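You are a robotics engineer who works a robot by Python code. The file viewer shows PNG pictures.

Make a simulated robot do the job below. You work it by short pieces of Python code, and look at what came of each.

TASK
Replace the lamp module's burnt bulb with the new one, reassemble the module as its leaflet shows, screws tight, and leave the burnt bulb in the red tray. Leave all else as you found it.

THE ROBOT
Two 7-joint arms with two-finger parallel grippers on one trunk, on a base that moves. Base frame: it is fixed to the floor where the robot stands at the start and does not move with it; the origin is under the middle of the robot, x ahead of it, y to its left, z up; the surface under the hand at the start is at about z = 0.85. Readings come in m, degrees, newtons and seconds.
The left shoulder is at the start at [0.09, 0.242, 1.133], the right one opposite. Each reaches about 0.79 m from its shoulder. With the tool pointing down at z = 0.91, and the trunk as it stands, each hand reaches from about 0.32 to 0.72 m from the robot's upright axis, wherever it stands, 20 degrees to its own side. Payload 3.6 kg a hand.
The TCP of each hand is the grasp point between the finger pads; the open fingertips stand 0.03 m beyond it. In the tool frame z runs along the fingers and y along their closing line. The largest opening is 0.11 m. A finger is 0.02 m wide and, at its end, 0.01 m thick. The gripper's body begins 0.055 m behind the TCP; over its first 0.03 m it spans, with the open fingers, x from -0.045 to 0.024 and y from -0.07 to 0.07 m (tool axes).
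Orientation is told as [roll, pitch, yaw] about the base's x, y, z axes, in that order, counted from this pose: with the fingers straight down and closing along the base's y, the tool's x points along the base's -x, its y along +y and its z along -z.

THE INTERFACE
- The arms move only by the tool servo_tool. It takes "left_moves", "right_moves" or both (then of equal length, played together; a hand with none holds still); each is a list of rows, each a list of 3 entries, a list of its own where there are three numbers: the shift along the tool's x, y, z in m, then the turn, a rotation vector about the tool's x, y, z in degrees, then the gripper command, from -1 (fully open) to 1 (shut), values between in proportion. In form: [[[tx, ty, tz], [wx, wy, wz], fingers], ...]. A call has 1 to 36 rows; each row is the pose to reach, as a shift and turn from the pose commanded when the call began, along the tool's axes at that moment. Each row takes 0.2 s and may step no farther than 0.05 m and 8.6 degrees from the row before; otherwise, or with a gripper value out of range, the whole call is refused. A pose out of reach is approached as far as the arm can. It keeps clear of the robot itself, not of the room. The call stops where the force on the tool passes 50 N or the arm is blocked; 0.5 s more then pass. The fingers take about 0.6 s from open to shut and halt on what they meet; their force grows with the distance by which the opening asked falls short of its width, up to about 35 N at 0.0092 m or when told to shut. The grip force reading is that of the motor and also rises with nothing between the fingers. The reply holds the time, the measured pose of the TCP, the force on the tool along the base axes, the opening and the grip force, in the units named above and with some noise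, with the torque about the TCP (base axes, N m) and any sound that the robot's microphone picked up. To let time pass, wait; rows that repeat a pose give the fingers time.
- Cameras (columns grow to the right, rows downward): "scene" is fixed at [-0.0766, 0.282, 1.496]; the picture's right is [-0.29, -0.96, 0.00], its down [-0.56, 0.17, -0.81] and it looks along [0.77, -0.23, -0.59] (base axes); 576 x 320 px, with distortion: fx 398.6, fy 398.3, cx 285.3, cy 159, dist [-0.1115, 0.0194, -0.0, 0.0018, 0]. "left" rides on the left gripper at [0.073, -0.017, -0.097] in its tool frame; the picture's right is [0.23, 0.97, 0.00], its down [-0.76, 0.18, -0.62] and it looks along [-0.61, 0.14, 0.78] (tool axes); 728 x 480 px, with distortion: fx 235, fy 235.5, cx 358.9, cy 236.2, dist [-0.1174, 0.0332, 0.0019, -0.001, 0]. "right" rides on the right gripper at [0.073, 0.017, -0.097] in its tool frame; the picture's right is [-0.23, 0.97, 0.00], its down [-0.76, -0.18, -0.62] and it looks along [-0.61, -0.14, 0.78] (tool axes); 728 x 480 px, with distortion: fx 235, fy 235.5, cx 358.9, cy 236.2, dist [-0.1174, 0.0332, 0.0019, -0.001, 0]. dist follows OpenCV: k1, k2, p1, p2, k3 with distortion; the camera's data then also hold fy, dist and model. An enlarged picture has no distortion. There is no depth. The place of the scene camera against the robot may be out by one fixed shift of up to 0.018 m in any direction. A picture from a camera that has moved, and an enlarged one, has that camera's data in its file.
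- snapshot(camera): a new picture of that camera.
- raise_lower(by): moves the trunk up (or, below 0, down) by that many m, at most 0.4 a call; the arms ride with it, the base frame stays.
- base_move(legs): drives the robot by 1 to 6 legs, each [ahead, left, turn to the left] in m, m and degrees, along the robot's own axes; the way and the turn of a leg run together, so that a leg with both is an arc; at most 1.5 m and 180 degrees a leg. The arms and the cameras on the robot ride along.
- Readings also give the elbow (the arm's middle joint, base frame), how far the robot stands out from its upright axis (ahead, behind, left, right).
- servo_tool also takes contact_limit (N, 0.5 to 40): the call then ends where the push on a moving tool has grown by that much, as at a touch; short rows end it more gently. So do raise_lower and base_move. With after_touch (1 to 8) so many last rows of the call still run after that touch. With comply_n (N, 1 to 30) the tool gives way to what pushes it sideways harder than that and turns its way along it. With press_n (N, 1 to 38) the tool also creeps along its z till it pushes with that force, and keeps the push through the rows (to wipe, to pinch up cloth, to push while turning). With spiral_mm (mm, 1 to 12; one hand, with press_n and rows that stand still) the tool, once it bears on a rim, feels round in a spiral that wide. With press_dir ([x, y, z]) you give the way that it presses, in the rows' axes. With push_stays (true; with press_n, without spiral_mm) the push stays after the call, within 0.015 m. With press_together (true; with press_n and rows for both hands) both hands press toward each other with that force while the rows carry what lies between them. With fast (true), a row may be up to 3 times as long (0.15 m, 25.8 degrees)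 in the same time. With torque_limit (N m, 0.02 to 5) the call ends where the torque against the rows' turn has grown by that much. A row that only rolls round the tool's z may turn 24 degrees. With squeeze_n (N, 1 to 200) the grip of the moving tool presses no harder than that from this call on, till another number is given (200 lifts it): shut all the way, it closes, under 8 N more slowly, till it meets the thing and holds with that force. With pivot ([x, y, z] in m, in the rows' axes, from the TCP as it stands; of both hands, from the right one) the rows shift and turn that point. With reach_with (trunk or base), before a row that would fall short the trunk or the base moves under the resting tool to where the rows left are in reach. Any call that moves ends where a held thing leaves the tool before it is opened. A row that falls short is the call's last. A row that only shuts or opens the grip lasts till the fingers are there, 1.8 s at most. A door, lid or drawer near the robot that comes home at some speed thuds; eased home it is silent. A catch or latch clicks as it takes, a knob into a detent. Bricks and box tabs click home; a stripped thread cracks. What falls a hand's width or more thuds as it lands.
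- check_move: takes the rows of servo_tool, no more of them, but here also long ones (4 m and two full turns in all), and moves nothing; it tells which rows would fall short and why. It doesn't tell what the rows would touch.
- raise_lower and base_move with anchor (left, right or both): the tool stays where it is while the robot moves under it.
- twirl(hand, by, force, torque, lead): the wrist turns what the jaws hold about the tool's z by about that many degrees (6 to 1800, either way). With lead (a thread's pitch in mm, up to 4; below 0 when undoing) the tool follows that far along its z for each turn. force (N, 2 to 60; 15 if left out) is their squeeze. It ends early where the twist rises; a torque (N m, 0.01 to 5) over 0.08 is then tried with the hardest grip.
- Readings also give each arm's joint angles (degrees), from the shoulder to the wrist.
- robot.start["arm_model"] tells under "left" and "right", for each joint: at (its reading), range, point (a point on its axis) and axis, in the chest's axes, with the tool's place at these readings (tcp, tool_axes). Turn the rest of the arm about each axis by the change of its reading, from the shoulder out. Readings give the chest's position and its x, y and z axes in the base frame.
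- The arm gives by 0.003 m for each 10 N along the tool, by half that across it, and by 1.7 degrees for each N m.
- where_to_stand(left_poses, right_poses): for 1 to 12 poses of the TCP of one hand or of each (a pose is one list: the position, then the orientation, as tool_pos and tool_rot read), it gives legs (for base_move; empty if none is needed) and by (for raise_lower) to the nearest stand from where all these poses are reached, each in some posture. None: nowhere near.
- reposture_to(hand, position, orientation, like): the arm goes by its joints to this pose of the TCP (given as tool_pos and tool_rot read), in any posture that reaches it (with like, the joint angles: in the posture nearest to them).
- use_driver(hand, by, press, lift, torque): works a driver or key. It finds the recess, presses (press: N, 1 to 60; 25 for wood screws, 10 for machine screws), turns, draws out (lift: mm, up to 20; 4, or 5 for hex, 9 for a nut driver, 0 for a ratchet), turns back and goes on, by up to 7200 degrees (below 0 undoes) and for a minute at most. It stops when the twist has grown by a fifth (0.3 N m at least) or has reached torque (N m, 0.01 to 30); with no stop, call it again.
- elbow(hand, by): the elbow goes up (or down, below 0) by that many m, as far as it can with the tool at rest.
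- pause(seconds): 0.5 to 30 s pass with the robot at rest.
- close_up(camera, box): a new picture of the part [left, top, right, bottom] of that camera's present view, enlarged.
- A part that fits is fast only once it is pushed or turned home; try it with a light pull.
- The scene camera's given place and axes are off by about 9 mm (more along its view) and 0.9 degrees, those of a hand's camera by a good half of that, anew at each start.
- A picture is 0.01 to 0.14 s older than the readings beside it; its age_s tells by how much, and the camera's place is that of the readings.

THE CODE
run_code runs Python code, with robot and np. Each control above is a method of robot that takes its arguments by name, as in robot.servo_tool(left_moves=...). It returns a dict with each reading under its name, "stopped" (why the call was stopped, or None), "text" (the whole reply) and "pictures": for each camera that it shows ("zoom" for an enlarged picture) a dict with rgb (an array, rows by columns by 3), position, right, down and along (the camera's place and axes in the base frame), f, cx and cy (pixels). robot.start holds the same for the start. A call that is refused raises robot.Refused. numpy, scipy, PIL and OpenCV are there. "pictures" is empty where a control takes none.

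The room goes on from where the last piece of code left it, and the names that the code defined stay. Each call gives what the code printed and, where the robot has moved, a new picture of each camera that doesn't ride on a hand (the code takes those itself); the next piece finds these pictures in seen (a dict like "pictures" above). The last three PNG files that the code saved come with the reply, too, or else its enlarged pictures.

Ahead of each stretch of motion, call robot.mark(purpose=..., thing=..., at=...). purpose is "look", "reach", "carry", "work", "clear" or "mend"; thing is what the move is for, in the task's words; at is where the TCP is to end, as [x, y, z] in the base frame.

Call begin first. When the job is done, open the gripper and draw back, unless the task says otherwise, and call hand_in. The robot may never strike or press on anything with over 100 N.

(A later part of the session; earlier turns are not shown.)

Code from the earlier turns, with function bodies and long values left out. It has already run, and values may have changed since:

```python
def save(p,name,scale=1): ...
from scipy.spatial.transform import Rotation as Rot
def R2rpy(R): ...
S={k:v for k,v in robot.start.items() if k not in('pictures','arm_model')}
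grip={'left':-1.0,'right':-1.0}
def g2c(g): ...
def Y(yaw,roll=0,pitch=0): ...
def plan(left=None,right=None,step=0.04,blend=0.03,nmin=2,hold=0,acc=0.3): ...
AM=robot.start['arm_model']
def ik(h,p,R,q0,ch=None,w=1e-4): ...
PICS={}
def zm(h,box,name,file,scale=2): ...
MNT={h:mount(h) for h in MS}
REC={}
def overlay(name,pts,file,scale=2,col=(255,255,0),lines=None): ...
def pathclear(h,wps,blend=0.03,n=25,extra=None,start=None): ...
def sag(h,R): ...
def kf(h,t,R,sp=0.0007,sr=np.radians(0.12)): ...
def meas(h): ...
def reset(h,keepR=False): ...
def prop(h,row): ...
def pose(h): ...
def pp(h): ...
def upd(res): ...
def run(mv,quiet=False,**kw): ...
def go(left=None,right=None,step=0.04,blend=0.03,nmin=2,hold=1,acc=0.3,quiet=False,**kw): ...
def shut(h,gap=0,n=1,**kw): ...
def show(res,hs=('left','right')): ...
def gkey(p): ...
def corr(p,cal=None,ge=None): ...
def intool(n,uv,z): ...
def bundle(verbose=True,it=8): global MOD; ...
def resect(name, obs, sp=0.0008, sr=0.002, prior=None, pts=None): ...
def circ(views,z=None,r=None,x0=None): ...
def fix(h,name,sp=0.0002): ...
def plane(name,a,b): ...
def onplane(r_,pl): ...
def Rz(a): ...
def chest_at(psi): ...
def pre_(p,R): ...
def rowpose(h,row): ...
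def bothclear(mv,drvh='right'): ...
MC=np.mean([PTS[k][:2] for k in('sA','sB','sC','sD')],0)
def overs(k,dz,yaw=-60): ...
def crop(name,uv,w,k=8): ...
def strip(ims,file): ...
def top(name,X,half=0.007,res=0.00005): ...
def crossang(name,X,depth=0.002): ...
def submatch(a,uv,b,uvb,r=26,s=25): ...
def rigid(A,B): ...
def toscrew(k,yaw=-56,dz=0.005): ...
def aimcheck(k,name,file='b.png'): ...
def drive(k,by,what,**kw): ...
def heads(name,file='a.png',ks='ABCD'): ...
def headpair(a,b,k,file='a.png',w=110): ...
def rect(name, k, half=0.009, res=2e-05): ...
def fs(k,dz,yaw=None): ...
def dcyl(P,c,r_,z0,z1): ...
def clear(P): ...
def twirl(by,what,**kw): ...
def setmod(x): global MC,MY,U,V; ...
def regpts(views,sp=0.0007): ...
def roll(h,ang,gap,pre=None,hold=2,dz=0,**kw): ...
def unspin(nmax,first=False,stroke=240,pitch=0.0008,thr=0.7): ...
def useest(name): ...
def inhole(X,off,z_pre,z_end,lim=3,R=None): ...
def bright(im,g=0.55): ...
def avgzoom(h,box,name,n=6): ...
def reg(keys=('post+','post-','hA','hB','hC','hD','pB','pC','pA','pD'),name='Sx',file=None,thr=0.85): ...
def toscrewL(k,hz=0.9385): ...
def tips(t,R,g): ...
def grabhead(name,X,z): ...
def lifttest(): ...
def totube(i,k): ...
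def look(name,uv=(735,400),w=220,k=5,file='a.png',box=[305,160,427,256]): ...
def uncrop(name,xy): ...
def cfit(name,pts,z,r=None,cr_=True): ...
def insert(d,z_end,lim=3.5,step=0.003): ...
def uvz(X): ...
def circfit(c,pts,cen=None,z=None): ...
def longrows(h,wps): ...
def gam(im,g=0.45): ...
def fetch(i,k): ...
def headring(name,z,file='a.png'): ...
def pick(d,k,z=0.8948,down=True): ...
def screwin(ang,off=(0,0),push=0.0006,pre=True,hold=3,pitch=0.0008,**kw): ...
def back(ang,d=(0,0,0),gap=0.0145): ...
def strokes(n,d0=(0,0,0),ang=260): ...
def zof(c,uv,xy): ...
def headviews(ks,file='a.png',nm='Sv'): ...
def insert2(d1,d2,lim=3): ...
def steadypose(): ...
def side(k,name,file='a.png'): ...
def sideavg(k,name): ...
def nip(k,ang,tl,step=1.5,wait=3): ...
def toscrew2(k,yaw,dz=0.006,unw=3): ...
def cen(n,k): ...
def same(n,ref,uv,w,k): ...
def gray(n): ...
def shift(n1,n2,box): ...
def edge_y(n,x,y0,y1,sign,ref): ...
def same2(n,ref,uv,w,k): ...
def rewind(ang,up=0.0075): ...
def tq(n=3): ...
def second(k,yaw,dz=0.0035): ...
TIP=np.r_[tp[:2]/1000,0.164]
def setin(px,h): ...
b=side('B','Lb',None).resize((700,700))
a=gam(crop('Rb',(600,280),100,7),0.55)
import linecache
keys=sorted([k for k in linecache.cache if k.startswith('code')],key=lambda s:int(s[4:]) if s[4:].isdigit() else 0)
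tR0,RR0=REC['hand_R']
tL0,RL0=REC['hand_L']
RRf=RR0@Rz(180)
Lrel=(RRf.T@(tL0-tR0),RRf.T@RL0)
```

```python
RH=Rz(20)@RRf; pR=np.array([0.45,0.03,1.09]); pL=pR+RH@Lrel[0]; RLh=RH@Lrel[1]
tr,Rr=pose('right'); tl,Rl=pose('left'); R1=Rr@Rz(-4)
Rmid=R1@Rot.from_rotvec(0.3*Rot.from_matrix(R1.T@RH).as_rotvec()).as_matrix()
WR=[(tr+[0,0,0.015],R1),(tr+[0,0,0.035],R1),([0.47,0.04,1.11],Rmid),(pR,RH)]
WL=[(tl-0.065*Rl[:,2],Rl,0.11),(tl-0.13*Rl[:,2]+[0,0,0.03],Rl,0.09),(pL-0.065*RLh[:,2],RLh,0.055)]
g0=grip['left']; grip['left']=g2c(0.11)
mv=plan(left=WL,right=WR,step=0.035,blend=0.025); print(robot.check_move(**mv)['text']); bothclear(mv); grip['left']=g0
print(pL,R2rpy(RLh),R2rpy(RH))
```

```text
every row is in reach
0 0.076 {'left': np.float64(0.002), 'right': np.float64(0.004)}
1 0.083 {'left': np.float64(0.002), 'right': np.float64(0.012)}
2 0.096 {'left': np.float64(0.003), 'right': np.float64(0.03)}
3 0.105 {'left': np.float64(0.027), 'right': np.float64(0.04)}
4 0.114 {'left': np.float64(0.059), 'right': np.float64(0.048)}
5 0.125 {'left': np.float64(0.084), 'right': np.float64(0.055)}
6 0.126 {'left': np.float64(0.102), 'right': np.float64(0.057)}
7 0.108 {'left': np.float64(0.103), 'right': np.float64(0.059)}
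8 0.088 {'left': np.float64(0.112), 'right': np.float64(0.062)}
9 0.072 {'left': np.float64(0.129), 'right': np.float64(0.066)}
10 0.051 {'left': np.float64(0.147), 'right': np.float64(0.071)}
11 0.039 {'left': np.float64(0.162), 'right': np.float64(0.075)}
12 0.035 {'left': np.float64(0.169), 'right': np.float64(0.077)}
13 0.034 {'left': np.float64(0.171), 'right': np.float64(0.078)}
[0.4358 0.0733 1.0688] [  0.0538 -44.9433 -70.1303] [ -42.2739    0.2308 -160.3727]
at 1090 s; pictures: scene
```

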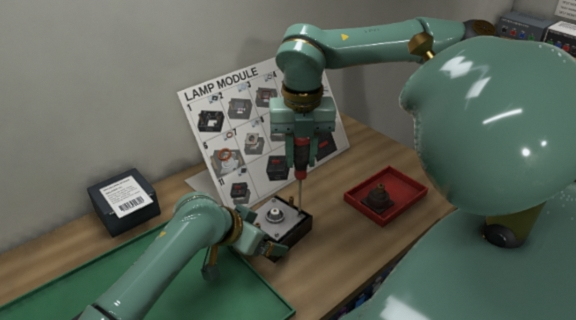

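```python
robot.mark(purpose='clear',thing='screwdriver out of the last screw; left hand lets go of the lamp module',at=(tr+[0,0,0.012]).tolist())
cR=grip['right']; o=g2c(0.11)
def rr(p,R): return [(Rr.T@(p-tr)).tolist(),np.degrees(Rot.from_matrix(Rr.T@R).as_rotvec()).tolist(),cR]
mv={'right_moves':[rr(tr+[0,0,0.002],Rr@Rz(-3)),rr(tr+[0,0,0.006],R1),rr(tr+[0,0,0.011],R1),rr(tr+[0,0,0.016],R1)],
    'left_moves':[[[0,0,0],[0,0,0],grip['left']]]*1+[[[0,0,0],[0,0,0],o]]*3}
res=run(mv); reset('right'); reset('left')
if not res['stopped'] and S['left_finger_gap']>0.108:
    tr,Rr=pose('right'); tl,Rl=pose('left')
    WR=[(tr+[0,0,0.02],Rr),([0.47,0.04,1.11],Rmid),(pR,RH)]
    WL=[(tl-0.065*Rl[:,2],Rl,0.11),(tl-0.13*Rl[:,2]+[0,0,0.03],Rl,0.09),(pL-0.065*RLh[:,2],RLh,0.055)]
    robot.mark(purpose='carry',thing='screwdriver, back to the left hand',at=pR.tolist())
    go(left=WL,right=WR,step=0.032,blend=0.025,hold=2)
    zm('left',[150,0,600,300],'La','a.png'); useest('La')
    t,R=pose('right'); overlay('La',[t+R@TIP,t+R@[0,0,0.0464],t+R@[0,0,0.03],t+R@[-0.0005,0,0.065]],'a.png')
    zm('scene',[230,100,380,215],'Sa','b.png')
```

```text
t 1091.5 stopped: None
right pos [0.4957, 0.0778, 1.0766] rot [-0.2, 0.3, 169.1] F [-0.2, 0.1, -1.2] T [0.0, -0.03, 0.0] gap 0.0289 gf 35.1 q [128, 20, -101, 91, -100, 107, 61]
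left pos [0.4743, 0.1739, 0.8917] rot [0.2, -42.2, -57.4] F [1.4, 0.2, 0.0] T [0.0, -0.01, -0.01] gap 0.1102 gf 0.0 q [68, 36, -67, 109, 91, -68, 9]
  innov mm [ 1.1  1.5 -0.1] [ 1.1  1.4 -2.2] deg [ 0.36 -0.29 -0.86]
right est [0.4952 0.0772 1.0761] [  0.05   0.19 169.52] sd [0.35 0.35 0.35]
left est [0.4738 0.1732 0.8912] [  0.2  -42.22 -57.84] sd [0.5 0.5 0.5]
t 1095.0 stopped: None
left pos [0.42, 0.1161, 1.1134] rot [-0.4, -44.7, -70.0] F [-0.29, -0.11, -0.04] T [-0.01, 0.01, 0.01] gap 0.0545 gf 0.1 q [97, 31, -62, 114, 124, -84, 22]
right pos [0.4499, 0.0307, 1.0882] rot [-42.2, 0.1, -160.1] F [0.26, 0.13, -0.41] T [-0.03, 0.0, 0.01] gap 0.0289 gf 34.6 q [108, 51, -79, 116, -81, 77, 38]
  innov mm [-0.2 -0.4 -1.4] [-0.4  0.7  0.5] deg [ 0.12  0.39 -0.19]
left est [0.4201 0.1165 1.1143] [ -0.29 -44.74 -70.01] sd [0.41 0.41 0.4 ]
  innov mm [-0.1  0.7 -1.8] [-1.6 -1.1 -0. ] deg [-0.11  0.1   0.27]
right est [0.4495 0.03   1.0891] [ -42.24    0.09 -160.21] sd [0.4 0.4 0.4]
at 1095 s; pictures: scene, a.png, b.png
```

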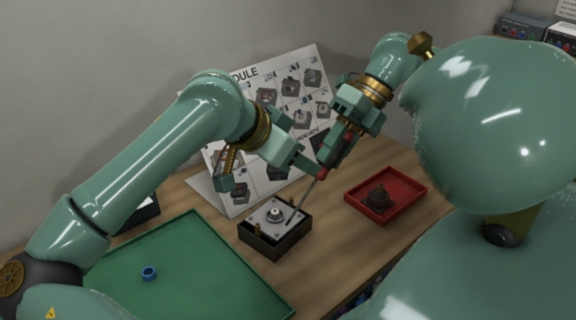

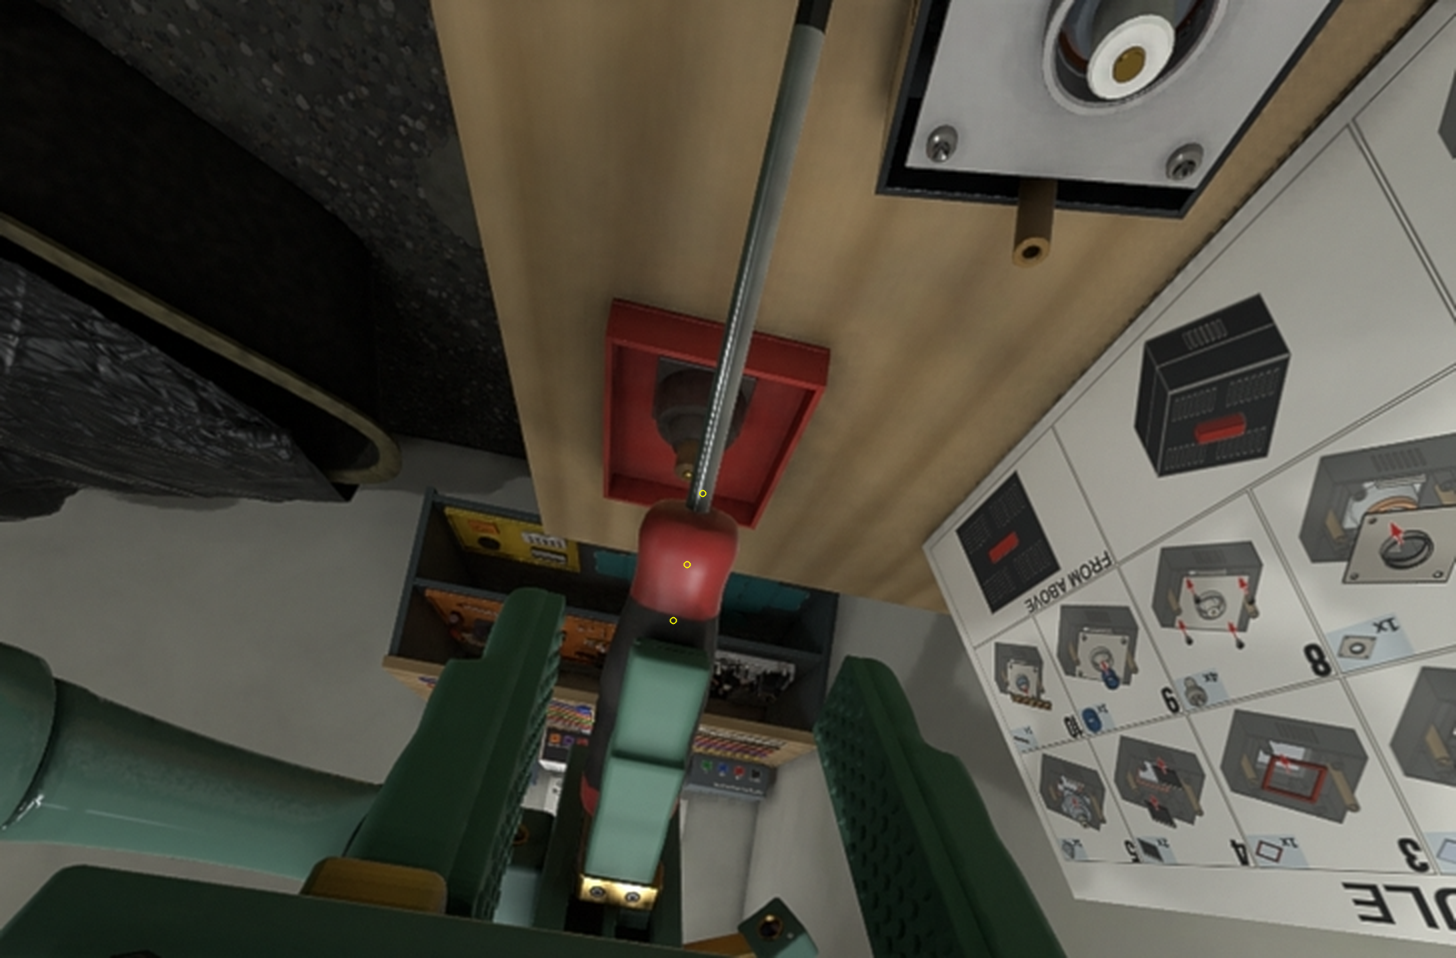

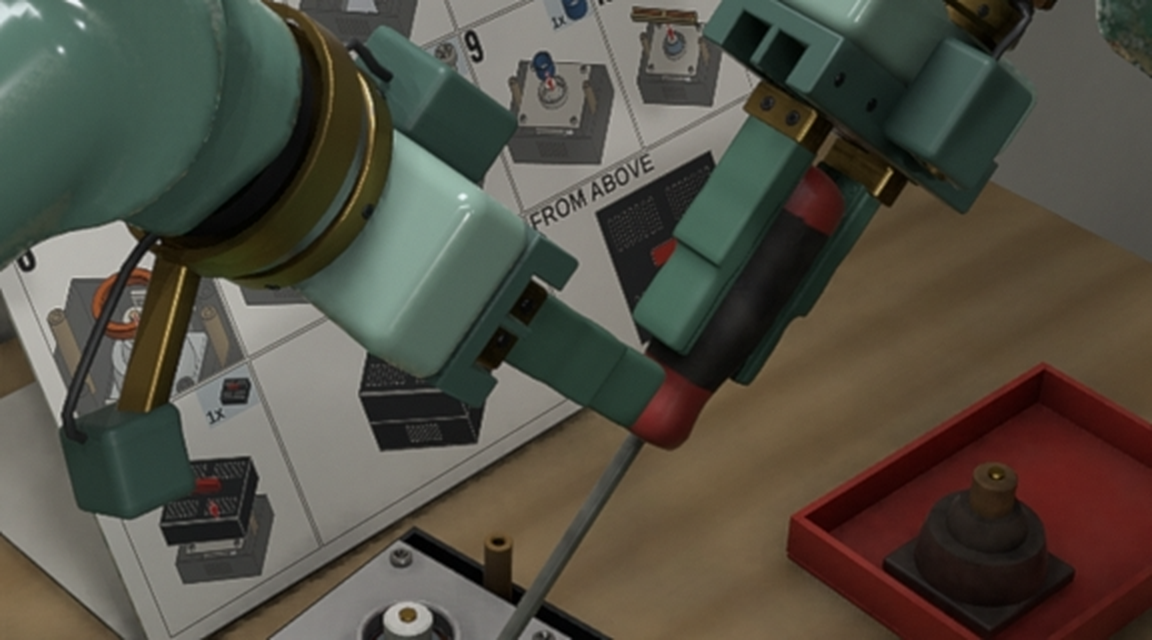

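```python
tr,Rr=pose('right'); pL=tr+Rr@(Lrel[0]+[-0.0013,0,0]); RLh=Rr@Lrel[1]; print(pL,R2rpy(RLh))
robot.mark(purpose='reach',thing="screwdriver's collar, with the left hand",at=pL.tolist())
go(left=[(pL-0.025*RLh[:,2],RLh,0.05),(pL,RLh,0.042)],step=0.022,blend=0.01,hold=1)
print(S['right_ft_force'])
if not S['stopped'] and np.linalg.norm(S['left_ft_force'])<3:
    res=shut('left',0,squeeze_n=200); show(res,['right'])
zm('left',[150,0,600,300],'La','a.png')
from PIL import Image
save(PICS['L14'],'b.png',2)
zm('scene',[280,110,380,200],'Sa','c.png')
```

```text
[0.4339 0.0728 1.0679] [ -0.1515 -44.9782 -69.8252]
t 1097.1 stopped: None
left pos [0.4349, 0.073, 1.0665] rot [0.1, -44.9, -70.0] F [-0.4, 0.0, -0.6] T [0.0, 0.01, 0.0] gap 0.042 gf 0.1 q [92, 25, -66, 113, 112, -79, 23]
  innov mm [ 1.   0.2 -1.4] [ 0.   0.4 -1.2] deg [ 0.13 -0.14  0.  ]
left est [0.4342 0.073  1.0672] [ -0.01 -44.93 -69.93] sd [0.34 0.34 0.34]
[-0.6, -0.3, -1.3]
t 1098.0 stopped: None
left pos [0.4349, 0.0728, 1.0664] rot [-0.1, -44.8, -70.1] F [-2.25, -0.22, 0.33] T [0.0, -0.02, 0.02] gap 0.026 gf 34.8 q [92, 25, -66, 113, 112, -79, 22]
left est [0.4342 0.073  1.0672] [ -0.01 -44.93 -69.93] sd [0.34 0.34 0.34]
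t 1098.0 stopped: None
right pos [0.451, 0.0309, 1.0893] rot [-42.1, 0.1, -160.5] F [1.97, 0.52, -0.83] T [-0.01, -0.06, -0.13] gap 0.0289 gf 35.1 q [108, 51, -79, 115, -81, 77, 38]
at 1098 s; pictures: scene, a.png, b.png, c.png
```

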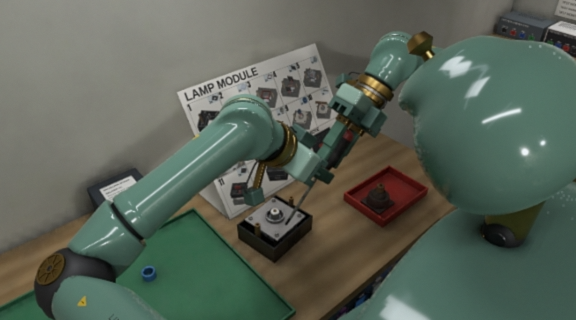

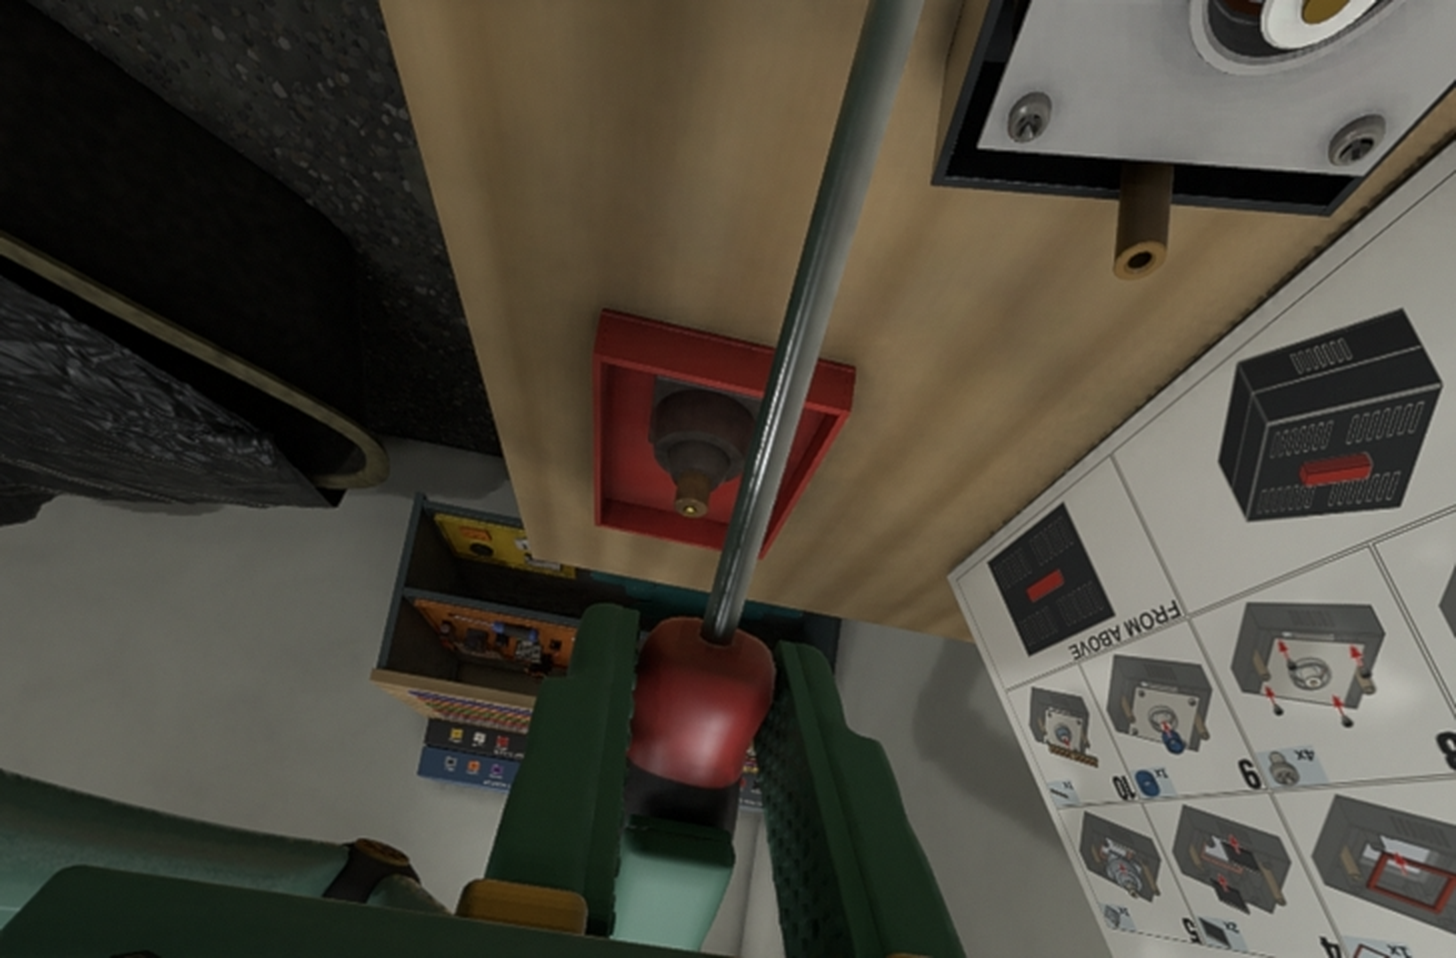

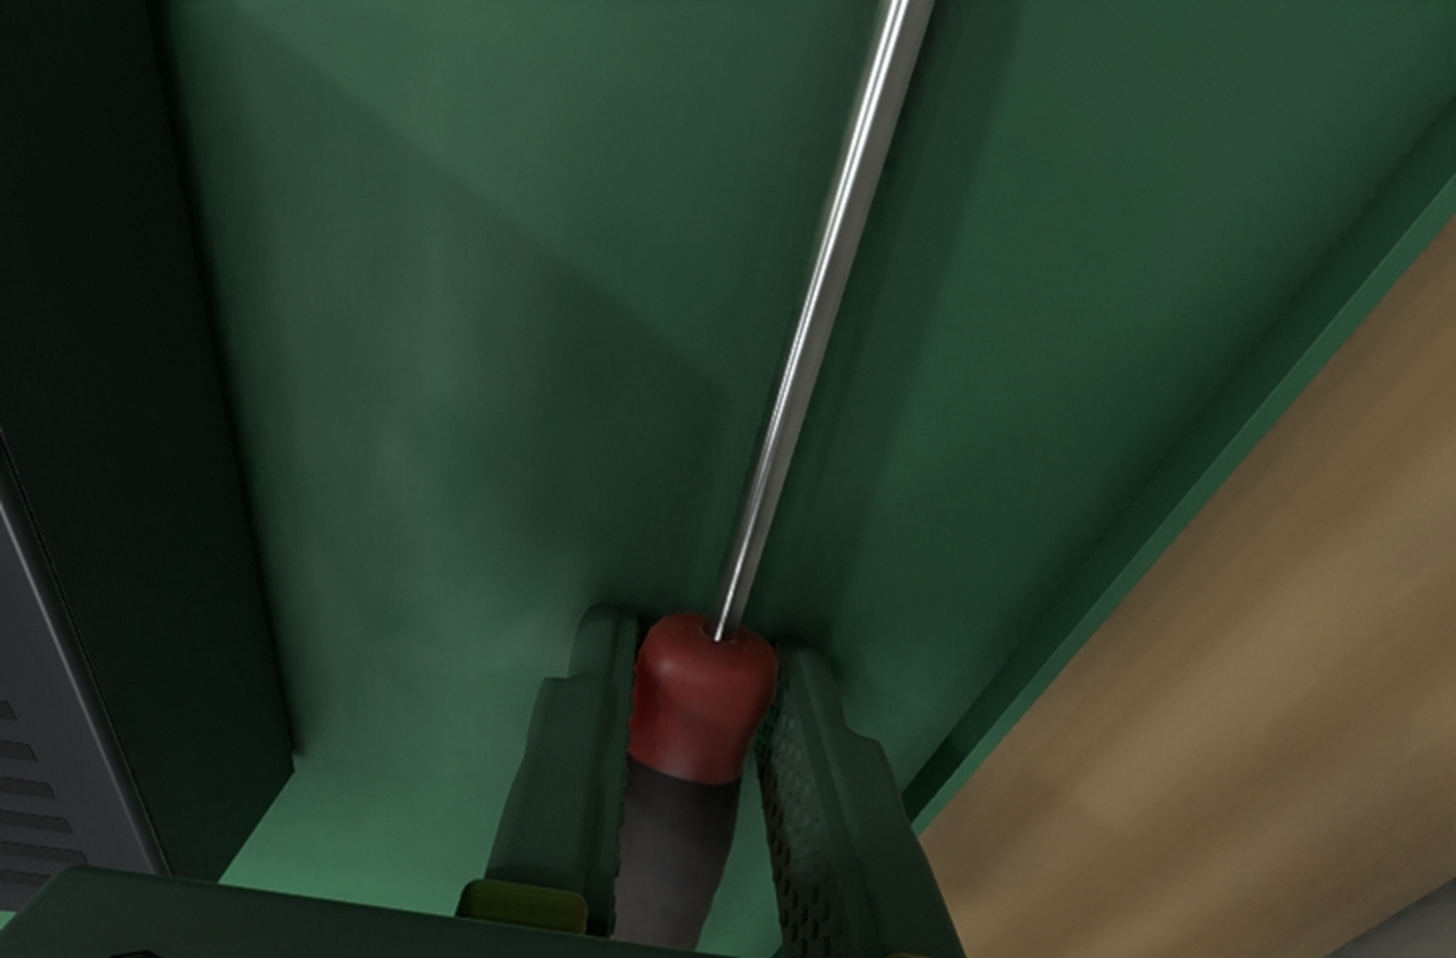

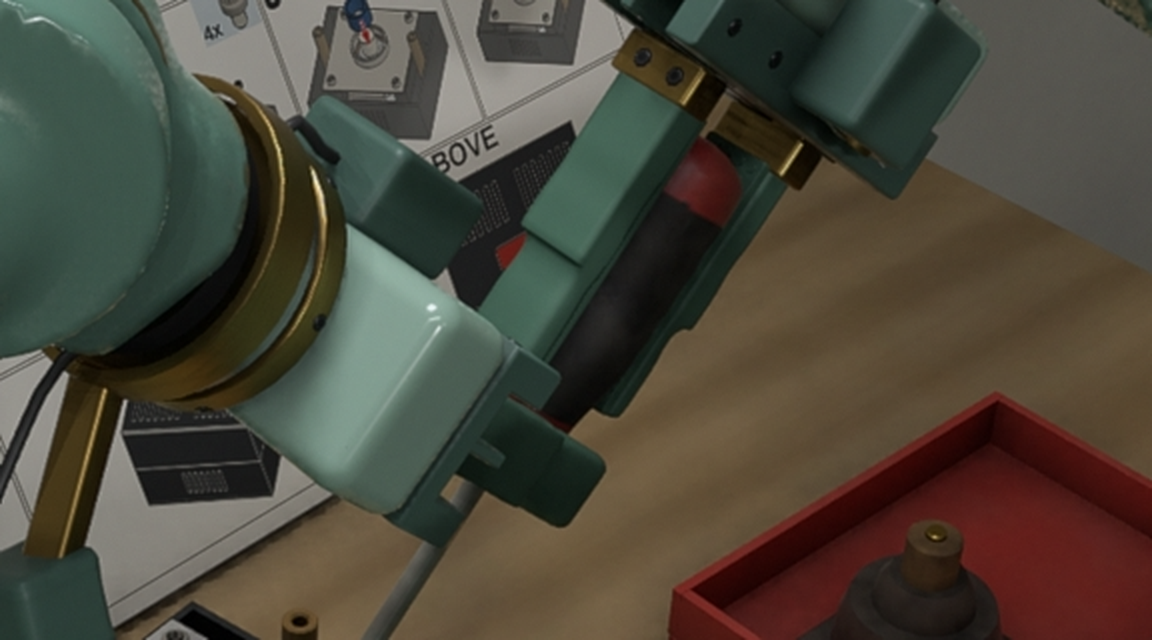

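```python
tr,Rr=pose('right'); tl,Rl=pose('left')
def camview(h,p,R,X):
    a,Mm=MNT[h]; M=R@Mm; c=M.T@(np.array(X)-(p+R@a)); return (np.array([358.9,236.2])+235*c[:2]/c[2]).round(0),round(np.linalg.norm(c),3)
for p_,R_ in((tr-0.09*Rr[:,2],Rr),(np.array([0.50,-0.09,1.10]),Y(140)),(np.array([0.50,-0.09,1.10]),Y(160)),(np.array([0.48,-0.08,1.10]),Y(150,-15))):
    print(p_,R2rpy(R_).round(0),camview('right',p_,R_,np.r_[MC,0.91]),ik('right',p_,R_,S['right_joint angles']))
gd,Rd=REC['drv_in']
WL=[([0.43,0.20,1.07],Y(-66,0,-25)),([0.44,0.47,1.03],Y(-59)),([*gd[:2],0.97],Y(-58.2)),([*gd[:2],0.915],Y(-58.2))]
drvL=np.array([[x,y,0.0195+z] for x in np.arange(-0.087,0.12,0.005) for y,z in((0,0),(0,0.015 if x<0.015 else 0))])
pathclear('left',WL,0.05,extra=drvL); print(robot.check_move(**plan(left=WL,step=0.04,blend=0.05))['text'])
print(ik('left',gd,Rd,S['left_joint angles']))
```

```text
[ 0.4699 -0.027   1.1558] [ -42.    0. -160.] (array([399.,  25.]), np.float64(0.373)) (array([113.2611,  56.7142, -73.7458, 108.6596, -77.5248,  92.8951,  26.967 ]), np.float64(4.955904857068259e-07))
[ 0.5  -0.09  1.1 ] [  0.   0. 140.] (array([276., 244.]), np.float64(0.401)) (array([ 133.3176,   48.8883, -100.7122,  108.9907, -106.0621,  118.5322,   75.6357]), np.float64(3.282546716076667e-07))
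[ 0.5  -0.09  1.1 ] [  0.   0. 160.] (array([233., 215.]), np.float64(0.39)) (array([ 132.3901,   48.9949,  -99.5251,  108.9869, -106.9759,  119.451 ,   55.385 ]), np.float64(2.29588047997817e-07))
[ 0.48 -0.08  1.1 ] [-15.   0. 150.] (array([288., 198.]), np.float64(0.396)) (array([ 128.1054,   57.6219,  -90.872 ,  121.1402, -105.0529,  105.2297,   78.3756]), np.float64(9.51703225357166e-07))
{'table': (0.0285, np.float64(1.0)), 'leaf': (0.2017, np.float64(0.29)), 'mod': (0.0778, np.float64(0.0)), 'tray': (0.217, np.float64(0.0))}
every row is in reach
(array([  87.858 ,   53.3098,  -78.3432,   71.6671,  116.219 , -107.0048,  -22.7572]), np.float64(1.2314863884169743e-07))
at 1098 s; pictures: scene
```

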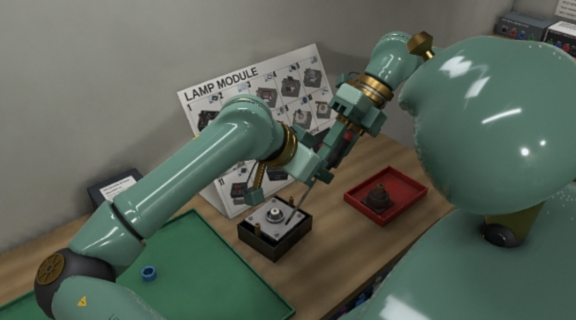

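```python
PARK=np.array([0.49,-0.10,1.10]); 
robot.mark(purpose='clear',thing='screwdriver, now in the left hand',at=(tr-0.085*Rr[:,2]).tolist())
res=shut('right',0.048); show(res,['left'])
go(right=[(tr-0.085*Rr[:,2],Rr,0.05)],step=0.035,hold=0)
print(S['left_finger_gap'],S['left_ft_force'])
WR=[(PARK,Y(165),0.05)]
pathclear('right',WR)
mv=plan(left=WL,right=WR,step=0.04,blend=0.05,hold=2); print(robot.check_move(**mv)['text'])
zm('left',[150,0,600,300],'La','a.png')
```

```text
t 1098.6 stopped: None
right pos [0.4489, 0.03, 1.0893] rot [-42.1, 0.1, -160.5] F [0.94, 0.18, -0.91] T [-0.01, 0.05, -0.02] gap 0.0476 gf 0.1 q [108, 52, -79, 116, -81, 77, 39]
right est [0.4495 0.03   1.0891] [ -42.24    0.09 -160.21] sd [0.4 0.4 0.4]
t 1098.6 stopped: None
left pos [0.4348, 0.0733, 1.0662] rot [-0.1, -44.9, -69.9] F [-1.53, -0.22, 0.0] T [-0.01, -0.01, 0.04] gap 0.026 gf 35.4 q [92, 25, -66, 113, 112, -79, 22]
t 1100.2 stopped: None
right pos [0.467, -0.0253, 1.1525] rot [-42.4, 0.2, -160.2] F [-0.8, 0.4, 0.4] T [-0.01, 0.02, 0.02] gap 0.0501 gf 0.1 q [114, 57, -75, 110, -77, 91, 28]
  innov mm [-1.7 -1.5  0.4] [-0.9 -1.2 -0.7] deg [ 0.19 -0.05  0.01]
right est [ 0.4679 -0.0246  1.152 ] [ -42.32    0.14 -160.18] sd [0.35 0.35 0.35]
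0.026 [-1.2, 0.1, -0.2]
{'table': (0.218, np.float64(1.0)), 'leaf': (0.2657, np.float64(1.0)), 'mod': (0.2089, np.float64(0.88)), 'tray': (0.193, np.float64(1.0))}
every row is in reach
at 1100 s; pictures: scene, a.png
```

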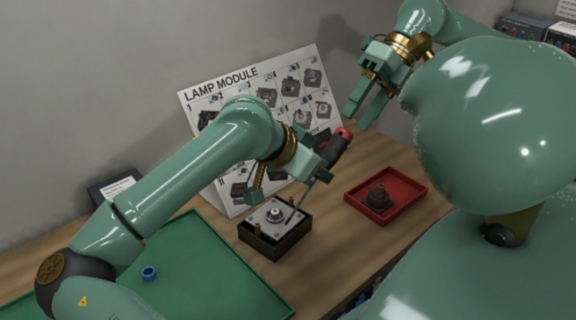

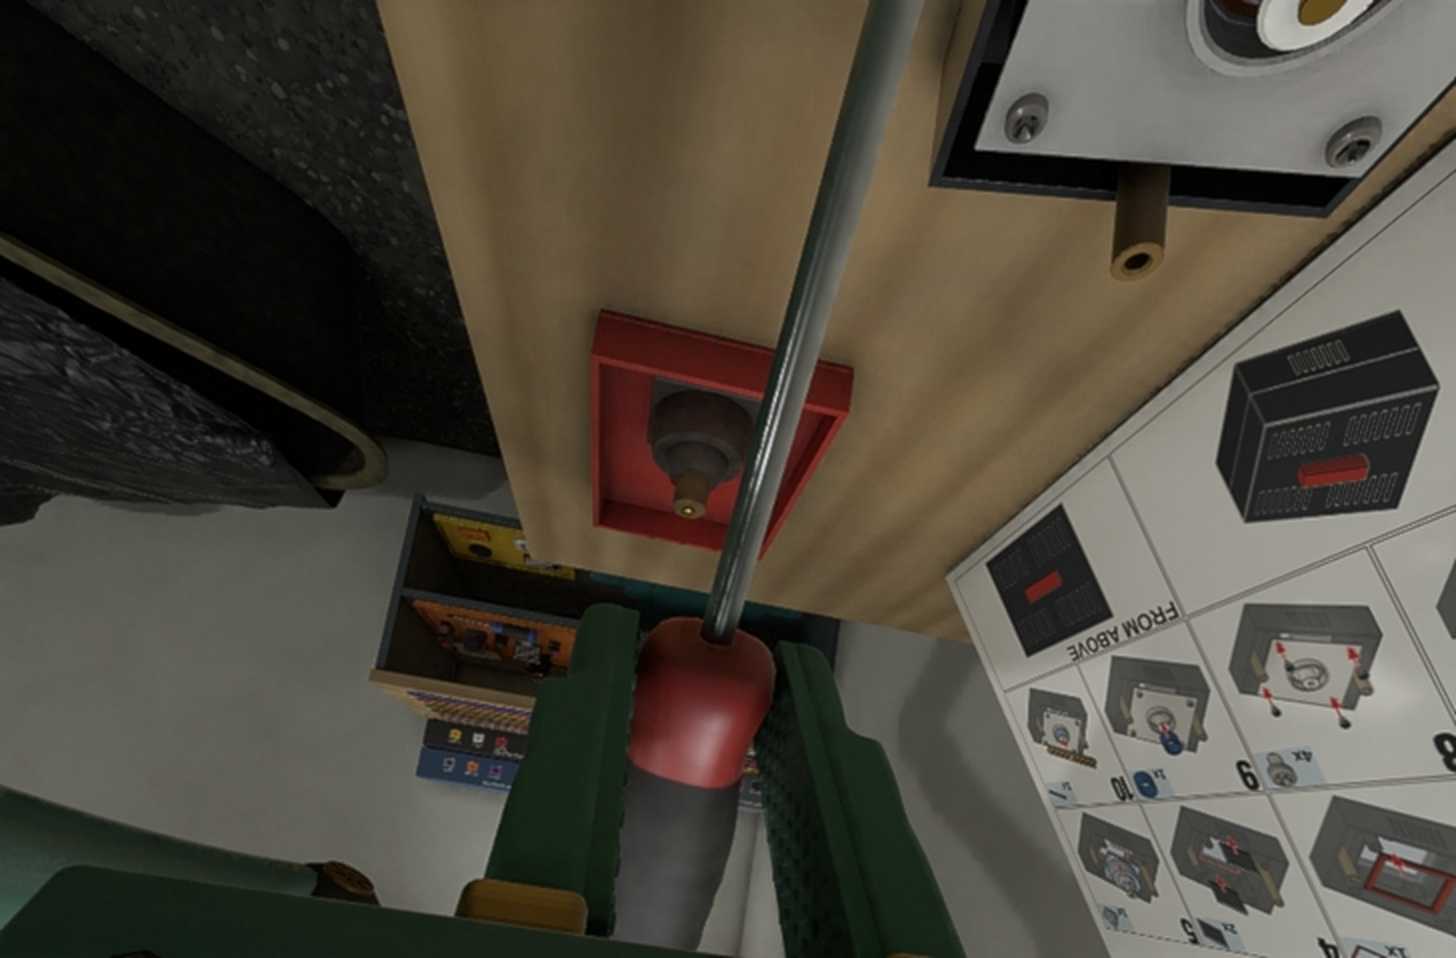

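```python
robot.mark(purpose='carry',thing='screwdriver, back to its place on the mat',at=gd.tolist())
WL[-1]=([*gd[:2],0.900],Y(-58.2))
go(left=WL,right=WR,step=0.04,blend=0.05,hold=1)
zm('left',[150,0,600,300],'La','a.png'); useest('La')
```

```text
t 1104.9 stopped: None
left pos [0.4409, 0.5607, 0.8999] rot [-0.1, 0.0, -58.1] F [0.1, 0.3, -0.7] T [0.02, 0.02, 0.0] gap 0.026 gf 35.3 q [88, 53, -76, 72, 117, -111, -21]
right pos [0.4911, -0.1006, 1.1001] rot [0.0, -0.1, 164.8] F [0.5, 1.2, -0.1] T [0.01, -0.01, 0.02] gap 0.0501 gf 0.1 q [132, 51, -98, 112, -108, 121, 50]
  innov mm [ 1.4  0.3 -0.1] [ 1.  -0.4  0.2] deg [-0.05  0.08  0.1 ]
left est [0.4405 0.5604 0.9   ] [ -0.1   -0.02 -58.15] sd [0.42 0.38 0.41]
  innov mm [ 1.1 -0.6  0.1] [ 0.1 -1.2 -0. ] deg [ 0.03  0.1  -0.2 ]
right est [ 0.4904 -0.1006  1.1   ] [ -0.01  -0.07 164.84] sd [0.38 0.37 0.38]
at 1105 s; pictures: scene, a.png
```

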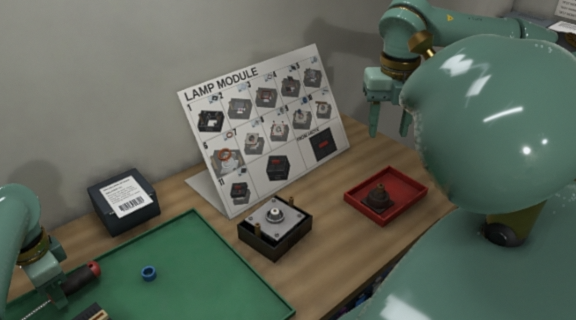

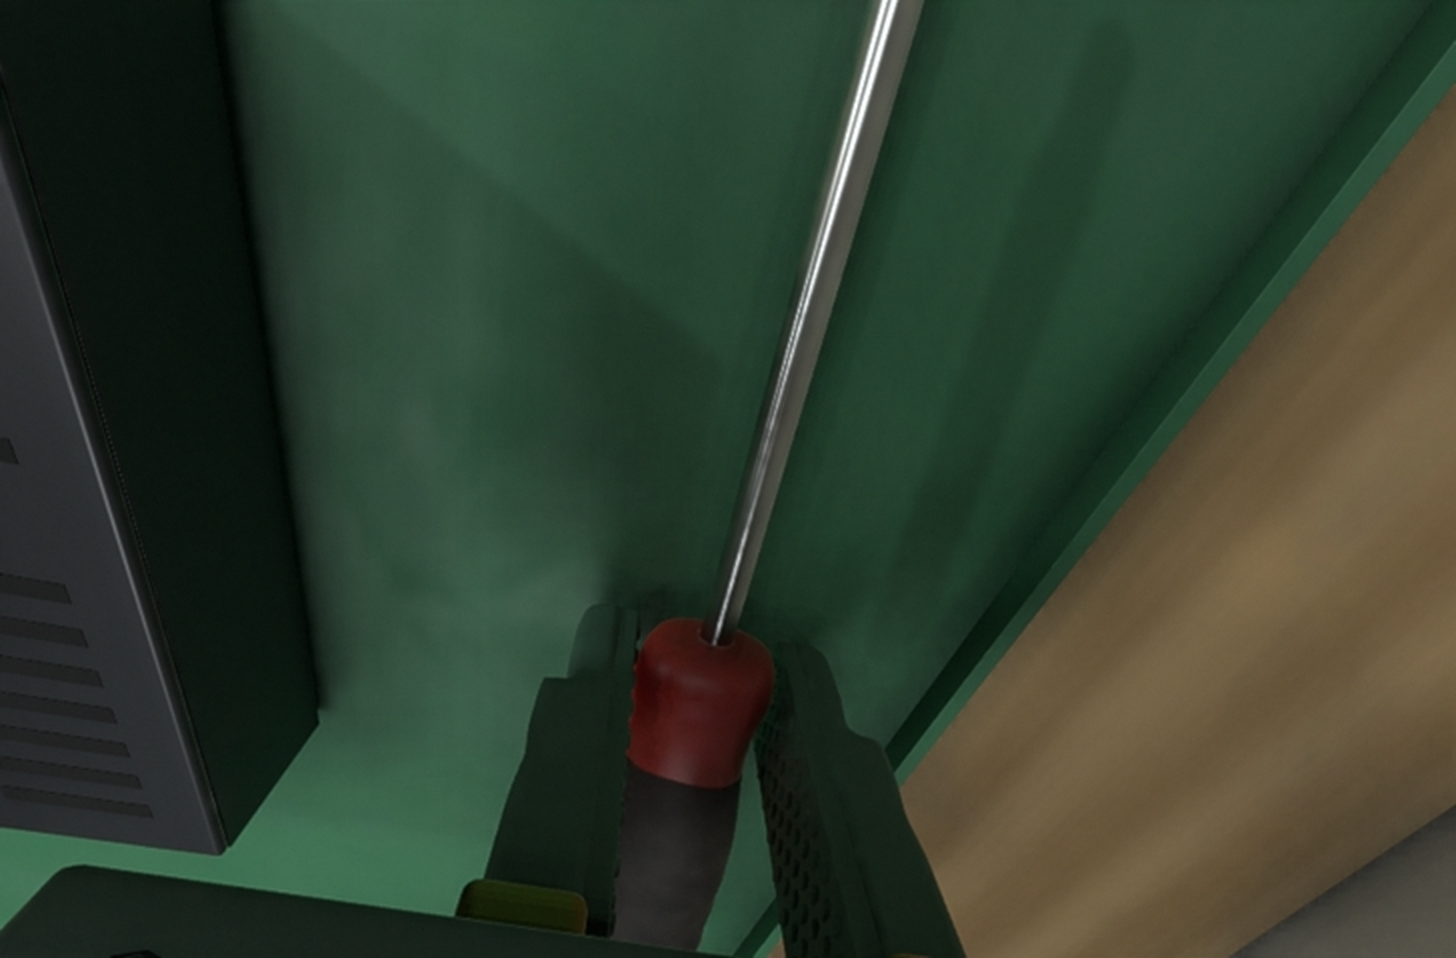

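```python
go(left=[([*gd[:2],0.883],Y(-58.2))],step=0.003,hold=1,contact_limit=3,acc=0.1)
zm('left',[150,0,600,300],'La','a.png'); useest('La')
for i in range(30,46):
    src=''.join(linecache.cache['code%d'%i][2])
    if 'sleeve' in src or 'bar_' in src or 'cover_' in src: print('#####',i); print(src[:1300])
```

```text
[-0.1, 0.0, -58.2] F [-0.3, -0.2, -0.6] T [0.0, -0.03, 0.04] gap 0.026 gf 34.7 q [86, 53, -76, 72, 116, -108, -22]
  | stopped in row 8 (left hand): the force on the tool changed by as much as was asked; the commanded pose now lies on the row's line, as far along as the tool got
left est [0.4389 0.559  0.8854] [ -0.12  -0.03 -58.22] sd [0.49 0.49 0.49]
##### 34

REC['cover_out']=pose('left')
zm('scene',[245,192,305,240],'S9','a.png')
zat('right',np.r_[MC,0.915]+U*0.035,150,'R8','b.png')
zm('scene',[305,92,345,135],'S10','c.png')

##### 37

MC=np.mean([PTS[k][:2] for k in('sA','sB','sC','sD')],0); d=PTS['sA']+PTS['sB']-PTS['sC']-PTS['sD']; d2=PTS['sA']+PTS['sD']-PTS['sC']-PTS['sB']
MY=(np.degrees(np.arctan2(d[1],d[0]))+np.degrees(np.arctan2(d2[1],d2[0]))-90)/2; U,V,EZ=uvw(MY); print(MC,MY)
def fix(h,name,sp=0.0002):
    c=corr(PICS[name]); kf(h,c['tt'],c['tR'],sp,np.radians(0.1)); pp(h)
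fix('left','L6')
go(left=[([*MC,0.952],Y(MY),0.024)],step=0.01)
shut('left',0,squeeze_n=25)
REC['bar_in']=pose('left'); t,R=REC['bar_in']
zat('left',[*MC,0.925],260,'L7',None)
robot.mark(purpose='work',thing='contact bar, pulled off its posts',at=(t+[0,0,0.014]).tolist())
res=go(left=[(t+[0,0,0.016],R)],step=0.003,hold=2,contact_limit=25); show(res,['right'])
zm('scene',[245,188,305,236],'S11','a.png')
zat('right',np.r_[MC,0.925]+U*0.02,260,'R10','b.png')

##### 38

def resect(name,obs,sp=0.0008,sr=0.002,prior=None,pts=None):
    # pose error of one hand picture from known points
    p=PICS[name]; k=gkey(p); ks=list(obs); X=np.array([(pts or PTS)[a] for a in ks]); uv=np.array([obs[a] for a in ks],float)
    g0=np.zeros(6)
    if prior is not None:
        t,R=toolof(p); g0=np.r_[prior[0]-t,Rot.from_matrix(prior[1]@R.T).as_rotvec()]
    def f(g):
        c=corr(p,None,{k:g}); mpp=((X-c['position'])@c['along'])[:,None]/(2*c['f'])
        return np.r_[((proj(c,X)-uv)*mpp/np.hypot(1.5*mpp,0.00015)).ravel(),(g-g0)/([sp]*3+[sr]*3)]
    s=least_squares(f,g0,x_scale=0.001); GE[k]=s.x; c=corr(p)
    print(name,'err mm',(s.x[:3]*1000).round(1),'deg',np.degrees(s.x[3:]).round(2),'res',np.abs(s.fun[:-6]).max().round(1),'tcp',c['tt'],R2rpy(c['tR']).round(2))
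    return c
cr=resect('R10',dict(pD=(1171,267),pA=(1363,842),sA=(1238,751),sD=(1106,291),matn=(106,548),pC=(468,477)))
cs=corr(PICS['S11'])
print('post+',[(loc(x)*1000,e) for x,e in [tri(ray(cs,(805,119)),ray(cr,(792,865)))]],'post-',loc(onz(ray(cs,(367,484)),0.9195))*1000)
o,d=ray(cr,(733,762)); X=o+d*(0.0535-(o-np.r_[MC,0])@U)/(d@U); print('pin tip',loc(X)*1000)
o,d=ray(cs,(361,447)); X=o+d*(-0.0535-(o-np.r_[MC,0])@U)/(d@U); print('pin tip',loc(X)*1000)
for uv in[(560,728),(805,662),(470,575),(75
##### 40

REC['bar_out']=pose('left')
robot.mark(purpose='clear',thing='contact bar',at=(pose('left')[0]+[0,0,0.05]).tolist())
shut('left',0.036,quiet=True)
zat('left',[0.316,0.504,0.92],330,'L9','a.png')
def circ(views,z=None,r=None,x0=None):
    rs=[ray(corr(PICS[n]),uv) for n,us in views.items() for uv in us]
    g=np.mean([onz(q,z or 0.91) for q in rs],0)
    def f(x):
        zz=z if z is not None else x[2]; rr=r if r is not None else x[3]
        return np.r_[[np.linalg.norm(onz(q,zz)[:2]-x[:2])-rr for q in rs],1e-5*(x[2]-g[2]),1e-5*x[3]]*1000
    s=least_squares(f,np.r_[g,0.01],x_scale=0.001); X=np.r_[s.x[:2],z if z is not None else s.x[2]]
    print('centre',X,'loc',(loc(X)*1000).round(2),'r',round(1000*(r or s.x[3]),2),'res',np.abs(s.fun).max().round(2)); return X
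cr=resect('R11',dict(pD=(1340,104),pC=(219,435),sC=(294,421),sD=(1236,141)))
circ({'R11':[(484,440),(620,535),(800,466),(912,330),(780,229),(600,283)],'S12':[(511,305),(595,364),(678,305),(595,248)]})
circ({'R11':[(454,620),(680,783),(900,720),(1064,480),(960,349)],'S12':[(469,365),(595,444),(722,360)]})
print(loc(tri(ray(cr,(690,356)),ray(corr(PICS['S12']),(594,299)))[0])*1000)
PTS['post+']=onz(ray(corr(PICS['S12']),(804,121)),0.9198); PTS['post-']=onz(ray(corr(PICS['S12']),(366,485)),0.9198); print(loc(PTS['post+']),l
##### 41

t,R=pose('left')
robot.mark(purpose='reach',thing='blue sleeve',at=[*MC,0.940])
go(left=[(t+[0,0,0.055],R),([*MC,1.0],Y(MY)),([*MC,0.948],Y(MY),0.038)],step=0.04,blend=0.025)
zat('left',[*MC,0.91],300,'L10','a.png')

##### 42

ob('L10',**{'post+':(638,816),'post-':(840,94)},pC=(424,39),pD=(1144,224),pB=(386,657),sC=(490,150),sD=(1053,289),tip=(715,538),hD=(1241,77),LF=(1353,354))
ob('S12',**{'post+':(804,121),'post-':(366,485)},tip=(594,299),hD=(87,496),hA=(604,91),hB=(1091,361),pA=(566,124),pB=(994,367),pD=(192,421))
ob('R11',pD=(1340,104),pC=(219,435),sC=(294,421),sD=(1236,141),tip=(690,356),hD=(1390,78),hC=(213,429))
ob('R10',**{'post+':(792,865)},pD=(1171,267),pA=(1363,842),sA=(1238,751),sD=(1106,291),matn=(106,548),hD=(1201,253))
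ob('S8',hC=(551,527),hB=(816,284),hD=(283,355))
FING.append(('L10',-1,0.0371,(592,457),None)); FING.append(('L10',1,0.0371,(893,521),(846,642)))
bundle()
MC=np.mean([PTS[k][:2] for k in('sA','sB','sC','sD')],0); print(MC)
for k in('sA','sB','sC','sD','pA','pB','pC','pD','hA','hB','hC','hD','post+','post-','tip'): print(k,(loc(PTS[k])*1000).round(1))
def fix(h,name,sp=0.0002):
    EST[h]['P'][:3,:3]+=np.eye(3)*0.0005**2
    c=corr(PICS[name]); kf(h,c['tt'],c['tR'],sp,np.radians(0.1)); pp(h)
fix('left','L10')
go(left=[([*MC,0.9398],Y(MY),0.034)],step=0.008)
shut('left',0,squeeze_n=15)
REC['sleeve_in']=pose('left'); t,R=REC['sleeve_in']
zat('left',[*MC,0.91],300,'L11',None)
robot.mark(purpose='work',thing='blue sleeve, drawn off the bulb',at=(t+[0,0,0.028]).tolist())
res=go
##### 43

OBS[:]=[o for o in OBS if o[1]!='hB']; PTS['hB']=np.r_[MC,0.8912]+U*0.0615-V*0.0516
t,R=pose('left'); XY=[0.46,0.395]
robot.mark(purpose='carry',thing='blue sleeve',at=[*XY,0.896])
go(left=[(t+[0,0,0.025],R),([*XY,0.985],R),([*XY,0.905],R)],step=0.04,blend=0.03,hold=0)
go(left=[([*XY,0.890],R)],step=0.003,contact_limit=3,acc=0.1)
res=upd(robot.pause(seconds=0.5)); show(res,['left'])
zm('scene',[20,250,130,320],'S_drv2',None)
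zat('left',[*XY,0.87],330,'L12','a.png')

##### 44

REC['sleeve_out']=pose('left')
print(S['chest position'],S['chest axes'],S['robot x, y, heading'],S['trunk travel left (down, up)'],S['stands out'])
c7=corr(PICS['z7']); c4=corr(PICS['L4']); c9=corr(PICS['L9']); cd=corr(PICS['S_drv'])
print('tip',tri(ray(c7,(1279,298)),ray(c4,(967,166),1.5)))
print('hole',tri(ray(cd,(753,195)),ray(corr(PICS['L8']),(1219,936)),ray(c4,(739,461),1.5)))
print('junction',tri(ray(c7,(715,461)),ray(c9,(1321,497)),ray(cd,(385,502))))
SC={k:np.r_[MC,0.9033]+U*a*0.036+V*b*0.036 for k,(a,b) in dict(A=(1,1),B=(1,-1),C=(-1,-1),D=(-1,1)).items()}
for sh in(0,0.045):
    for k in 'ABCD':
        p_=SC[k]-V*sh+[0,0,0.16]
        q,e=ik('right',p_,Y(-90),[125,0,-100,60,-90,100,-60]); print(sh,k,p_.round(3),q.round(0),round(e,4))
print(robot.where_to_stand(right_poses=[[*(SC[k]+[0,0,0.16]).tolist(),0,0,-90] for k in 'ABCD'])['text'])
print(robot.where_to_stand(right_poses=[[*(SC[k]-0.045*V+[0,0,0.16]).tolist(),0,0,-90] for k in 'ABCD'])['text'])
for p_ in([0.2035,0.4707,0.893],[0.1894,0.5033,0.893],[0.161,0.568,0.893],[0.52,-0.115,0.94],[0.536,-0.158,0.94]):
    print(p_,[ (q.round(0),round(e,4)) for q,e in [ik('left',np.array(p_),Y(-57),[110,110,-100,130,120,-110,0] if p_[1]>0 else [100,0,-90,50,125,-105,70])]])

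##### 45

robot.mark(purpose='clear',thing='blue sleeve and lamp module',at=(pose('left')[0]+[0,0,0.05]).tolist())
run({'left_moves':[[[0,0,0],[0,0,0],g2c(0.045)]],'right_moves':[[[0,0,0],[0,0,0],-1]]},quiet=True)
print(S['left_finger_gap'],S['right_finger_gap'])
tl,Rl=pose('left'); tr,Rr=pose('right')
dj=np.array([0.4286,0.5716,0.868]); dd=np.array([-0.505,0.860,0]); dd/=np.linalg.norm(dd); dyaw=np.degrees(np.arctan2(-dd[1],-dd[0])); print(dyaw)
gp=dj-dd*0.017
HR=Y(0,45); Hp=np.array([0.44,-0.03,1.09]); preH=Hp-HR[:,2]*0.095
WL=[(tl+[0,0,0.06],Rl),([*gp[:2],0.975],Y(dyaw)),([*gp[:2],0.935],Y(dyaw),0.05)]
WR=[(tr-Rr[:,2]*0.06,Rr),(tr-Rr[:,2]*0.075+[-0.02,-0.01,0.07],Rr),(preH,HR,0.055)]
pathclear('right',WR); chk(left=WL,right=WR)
at 1107 s; pictures: scene, a.png
```

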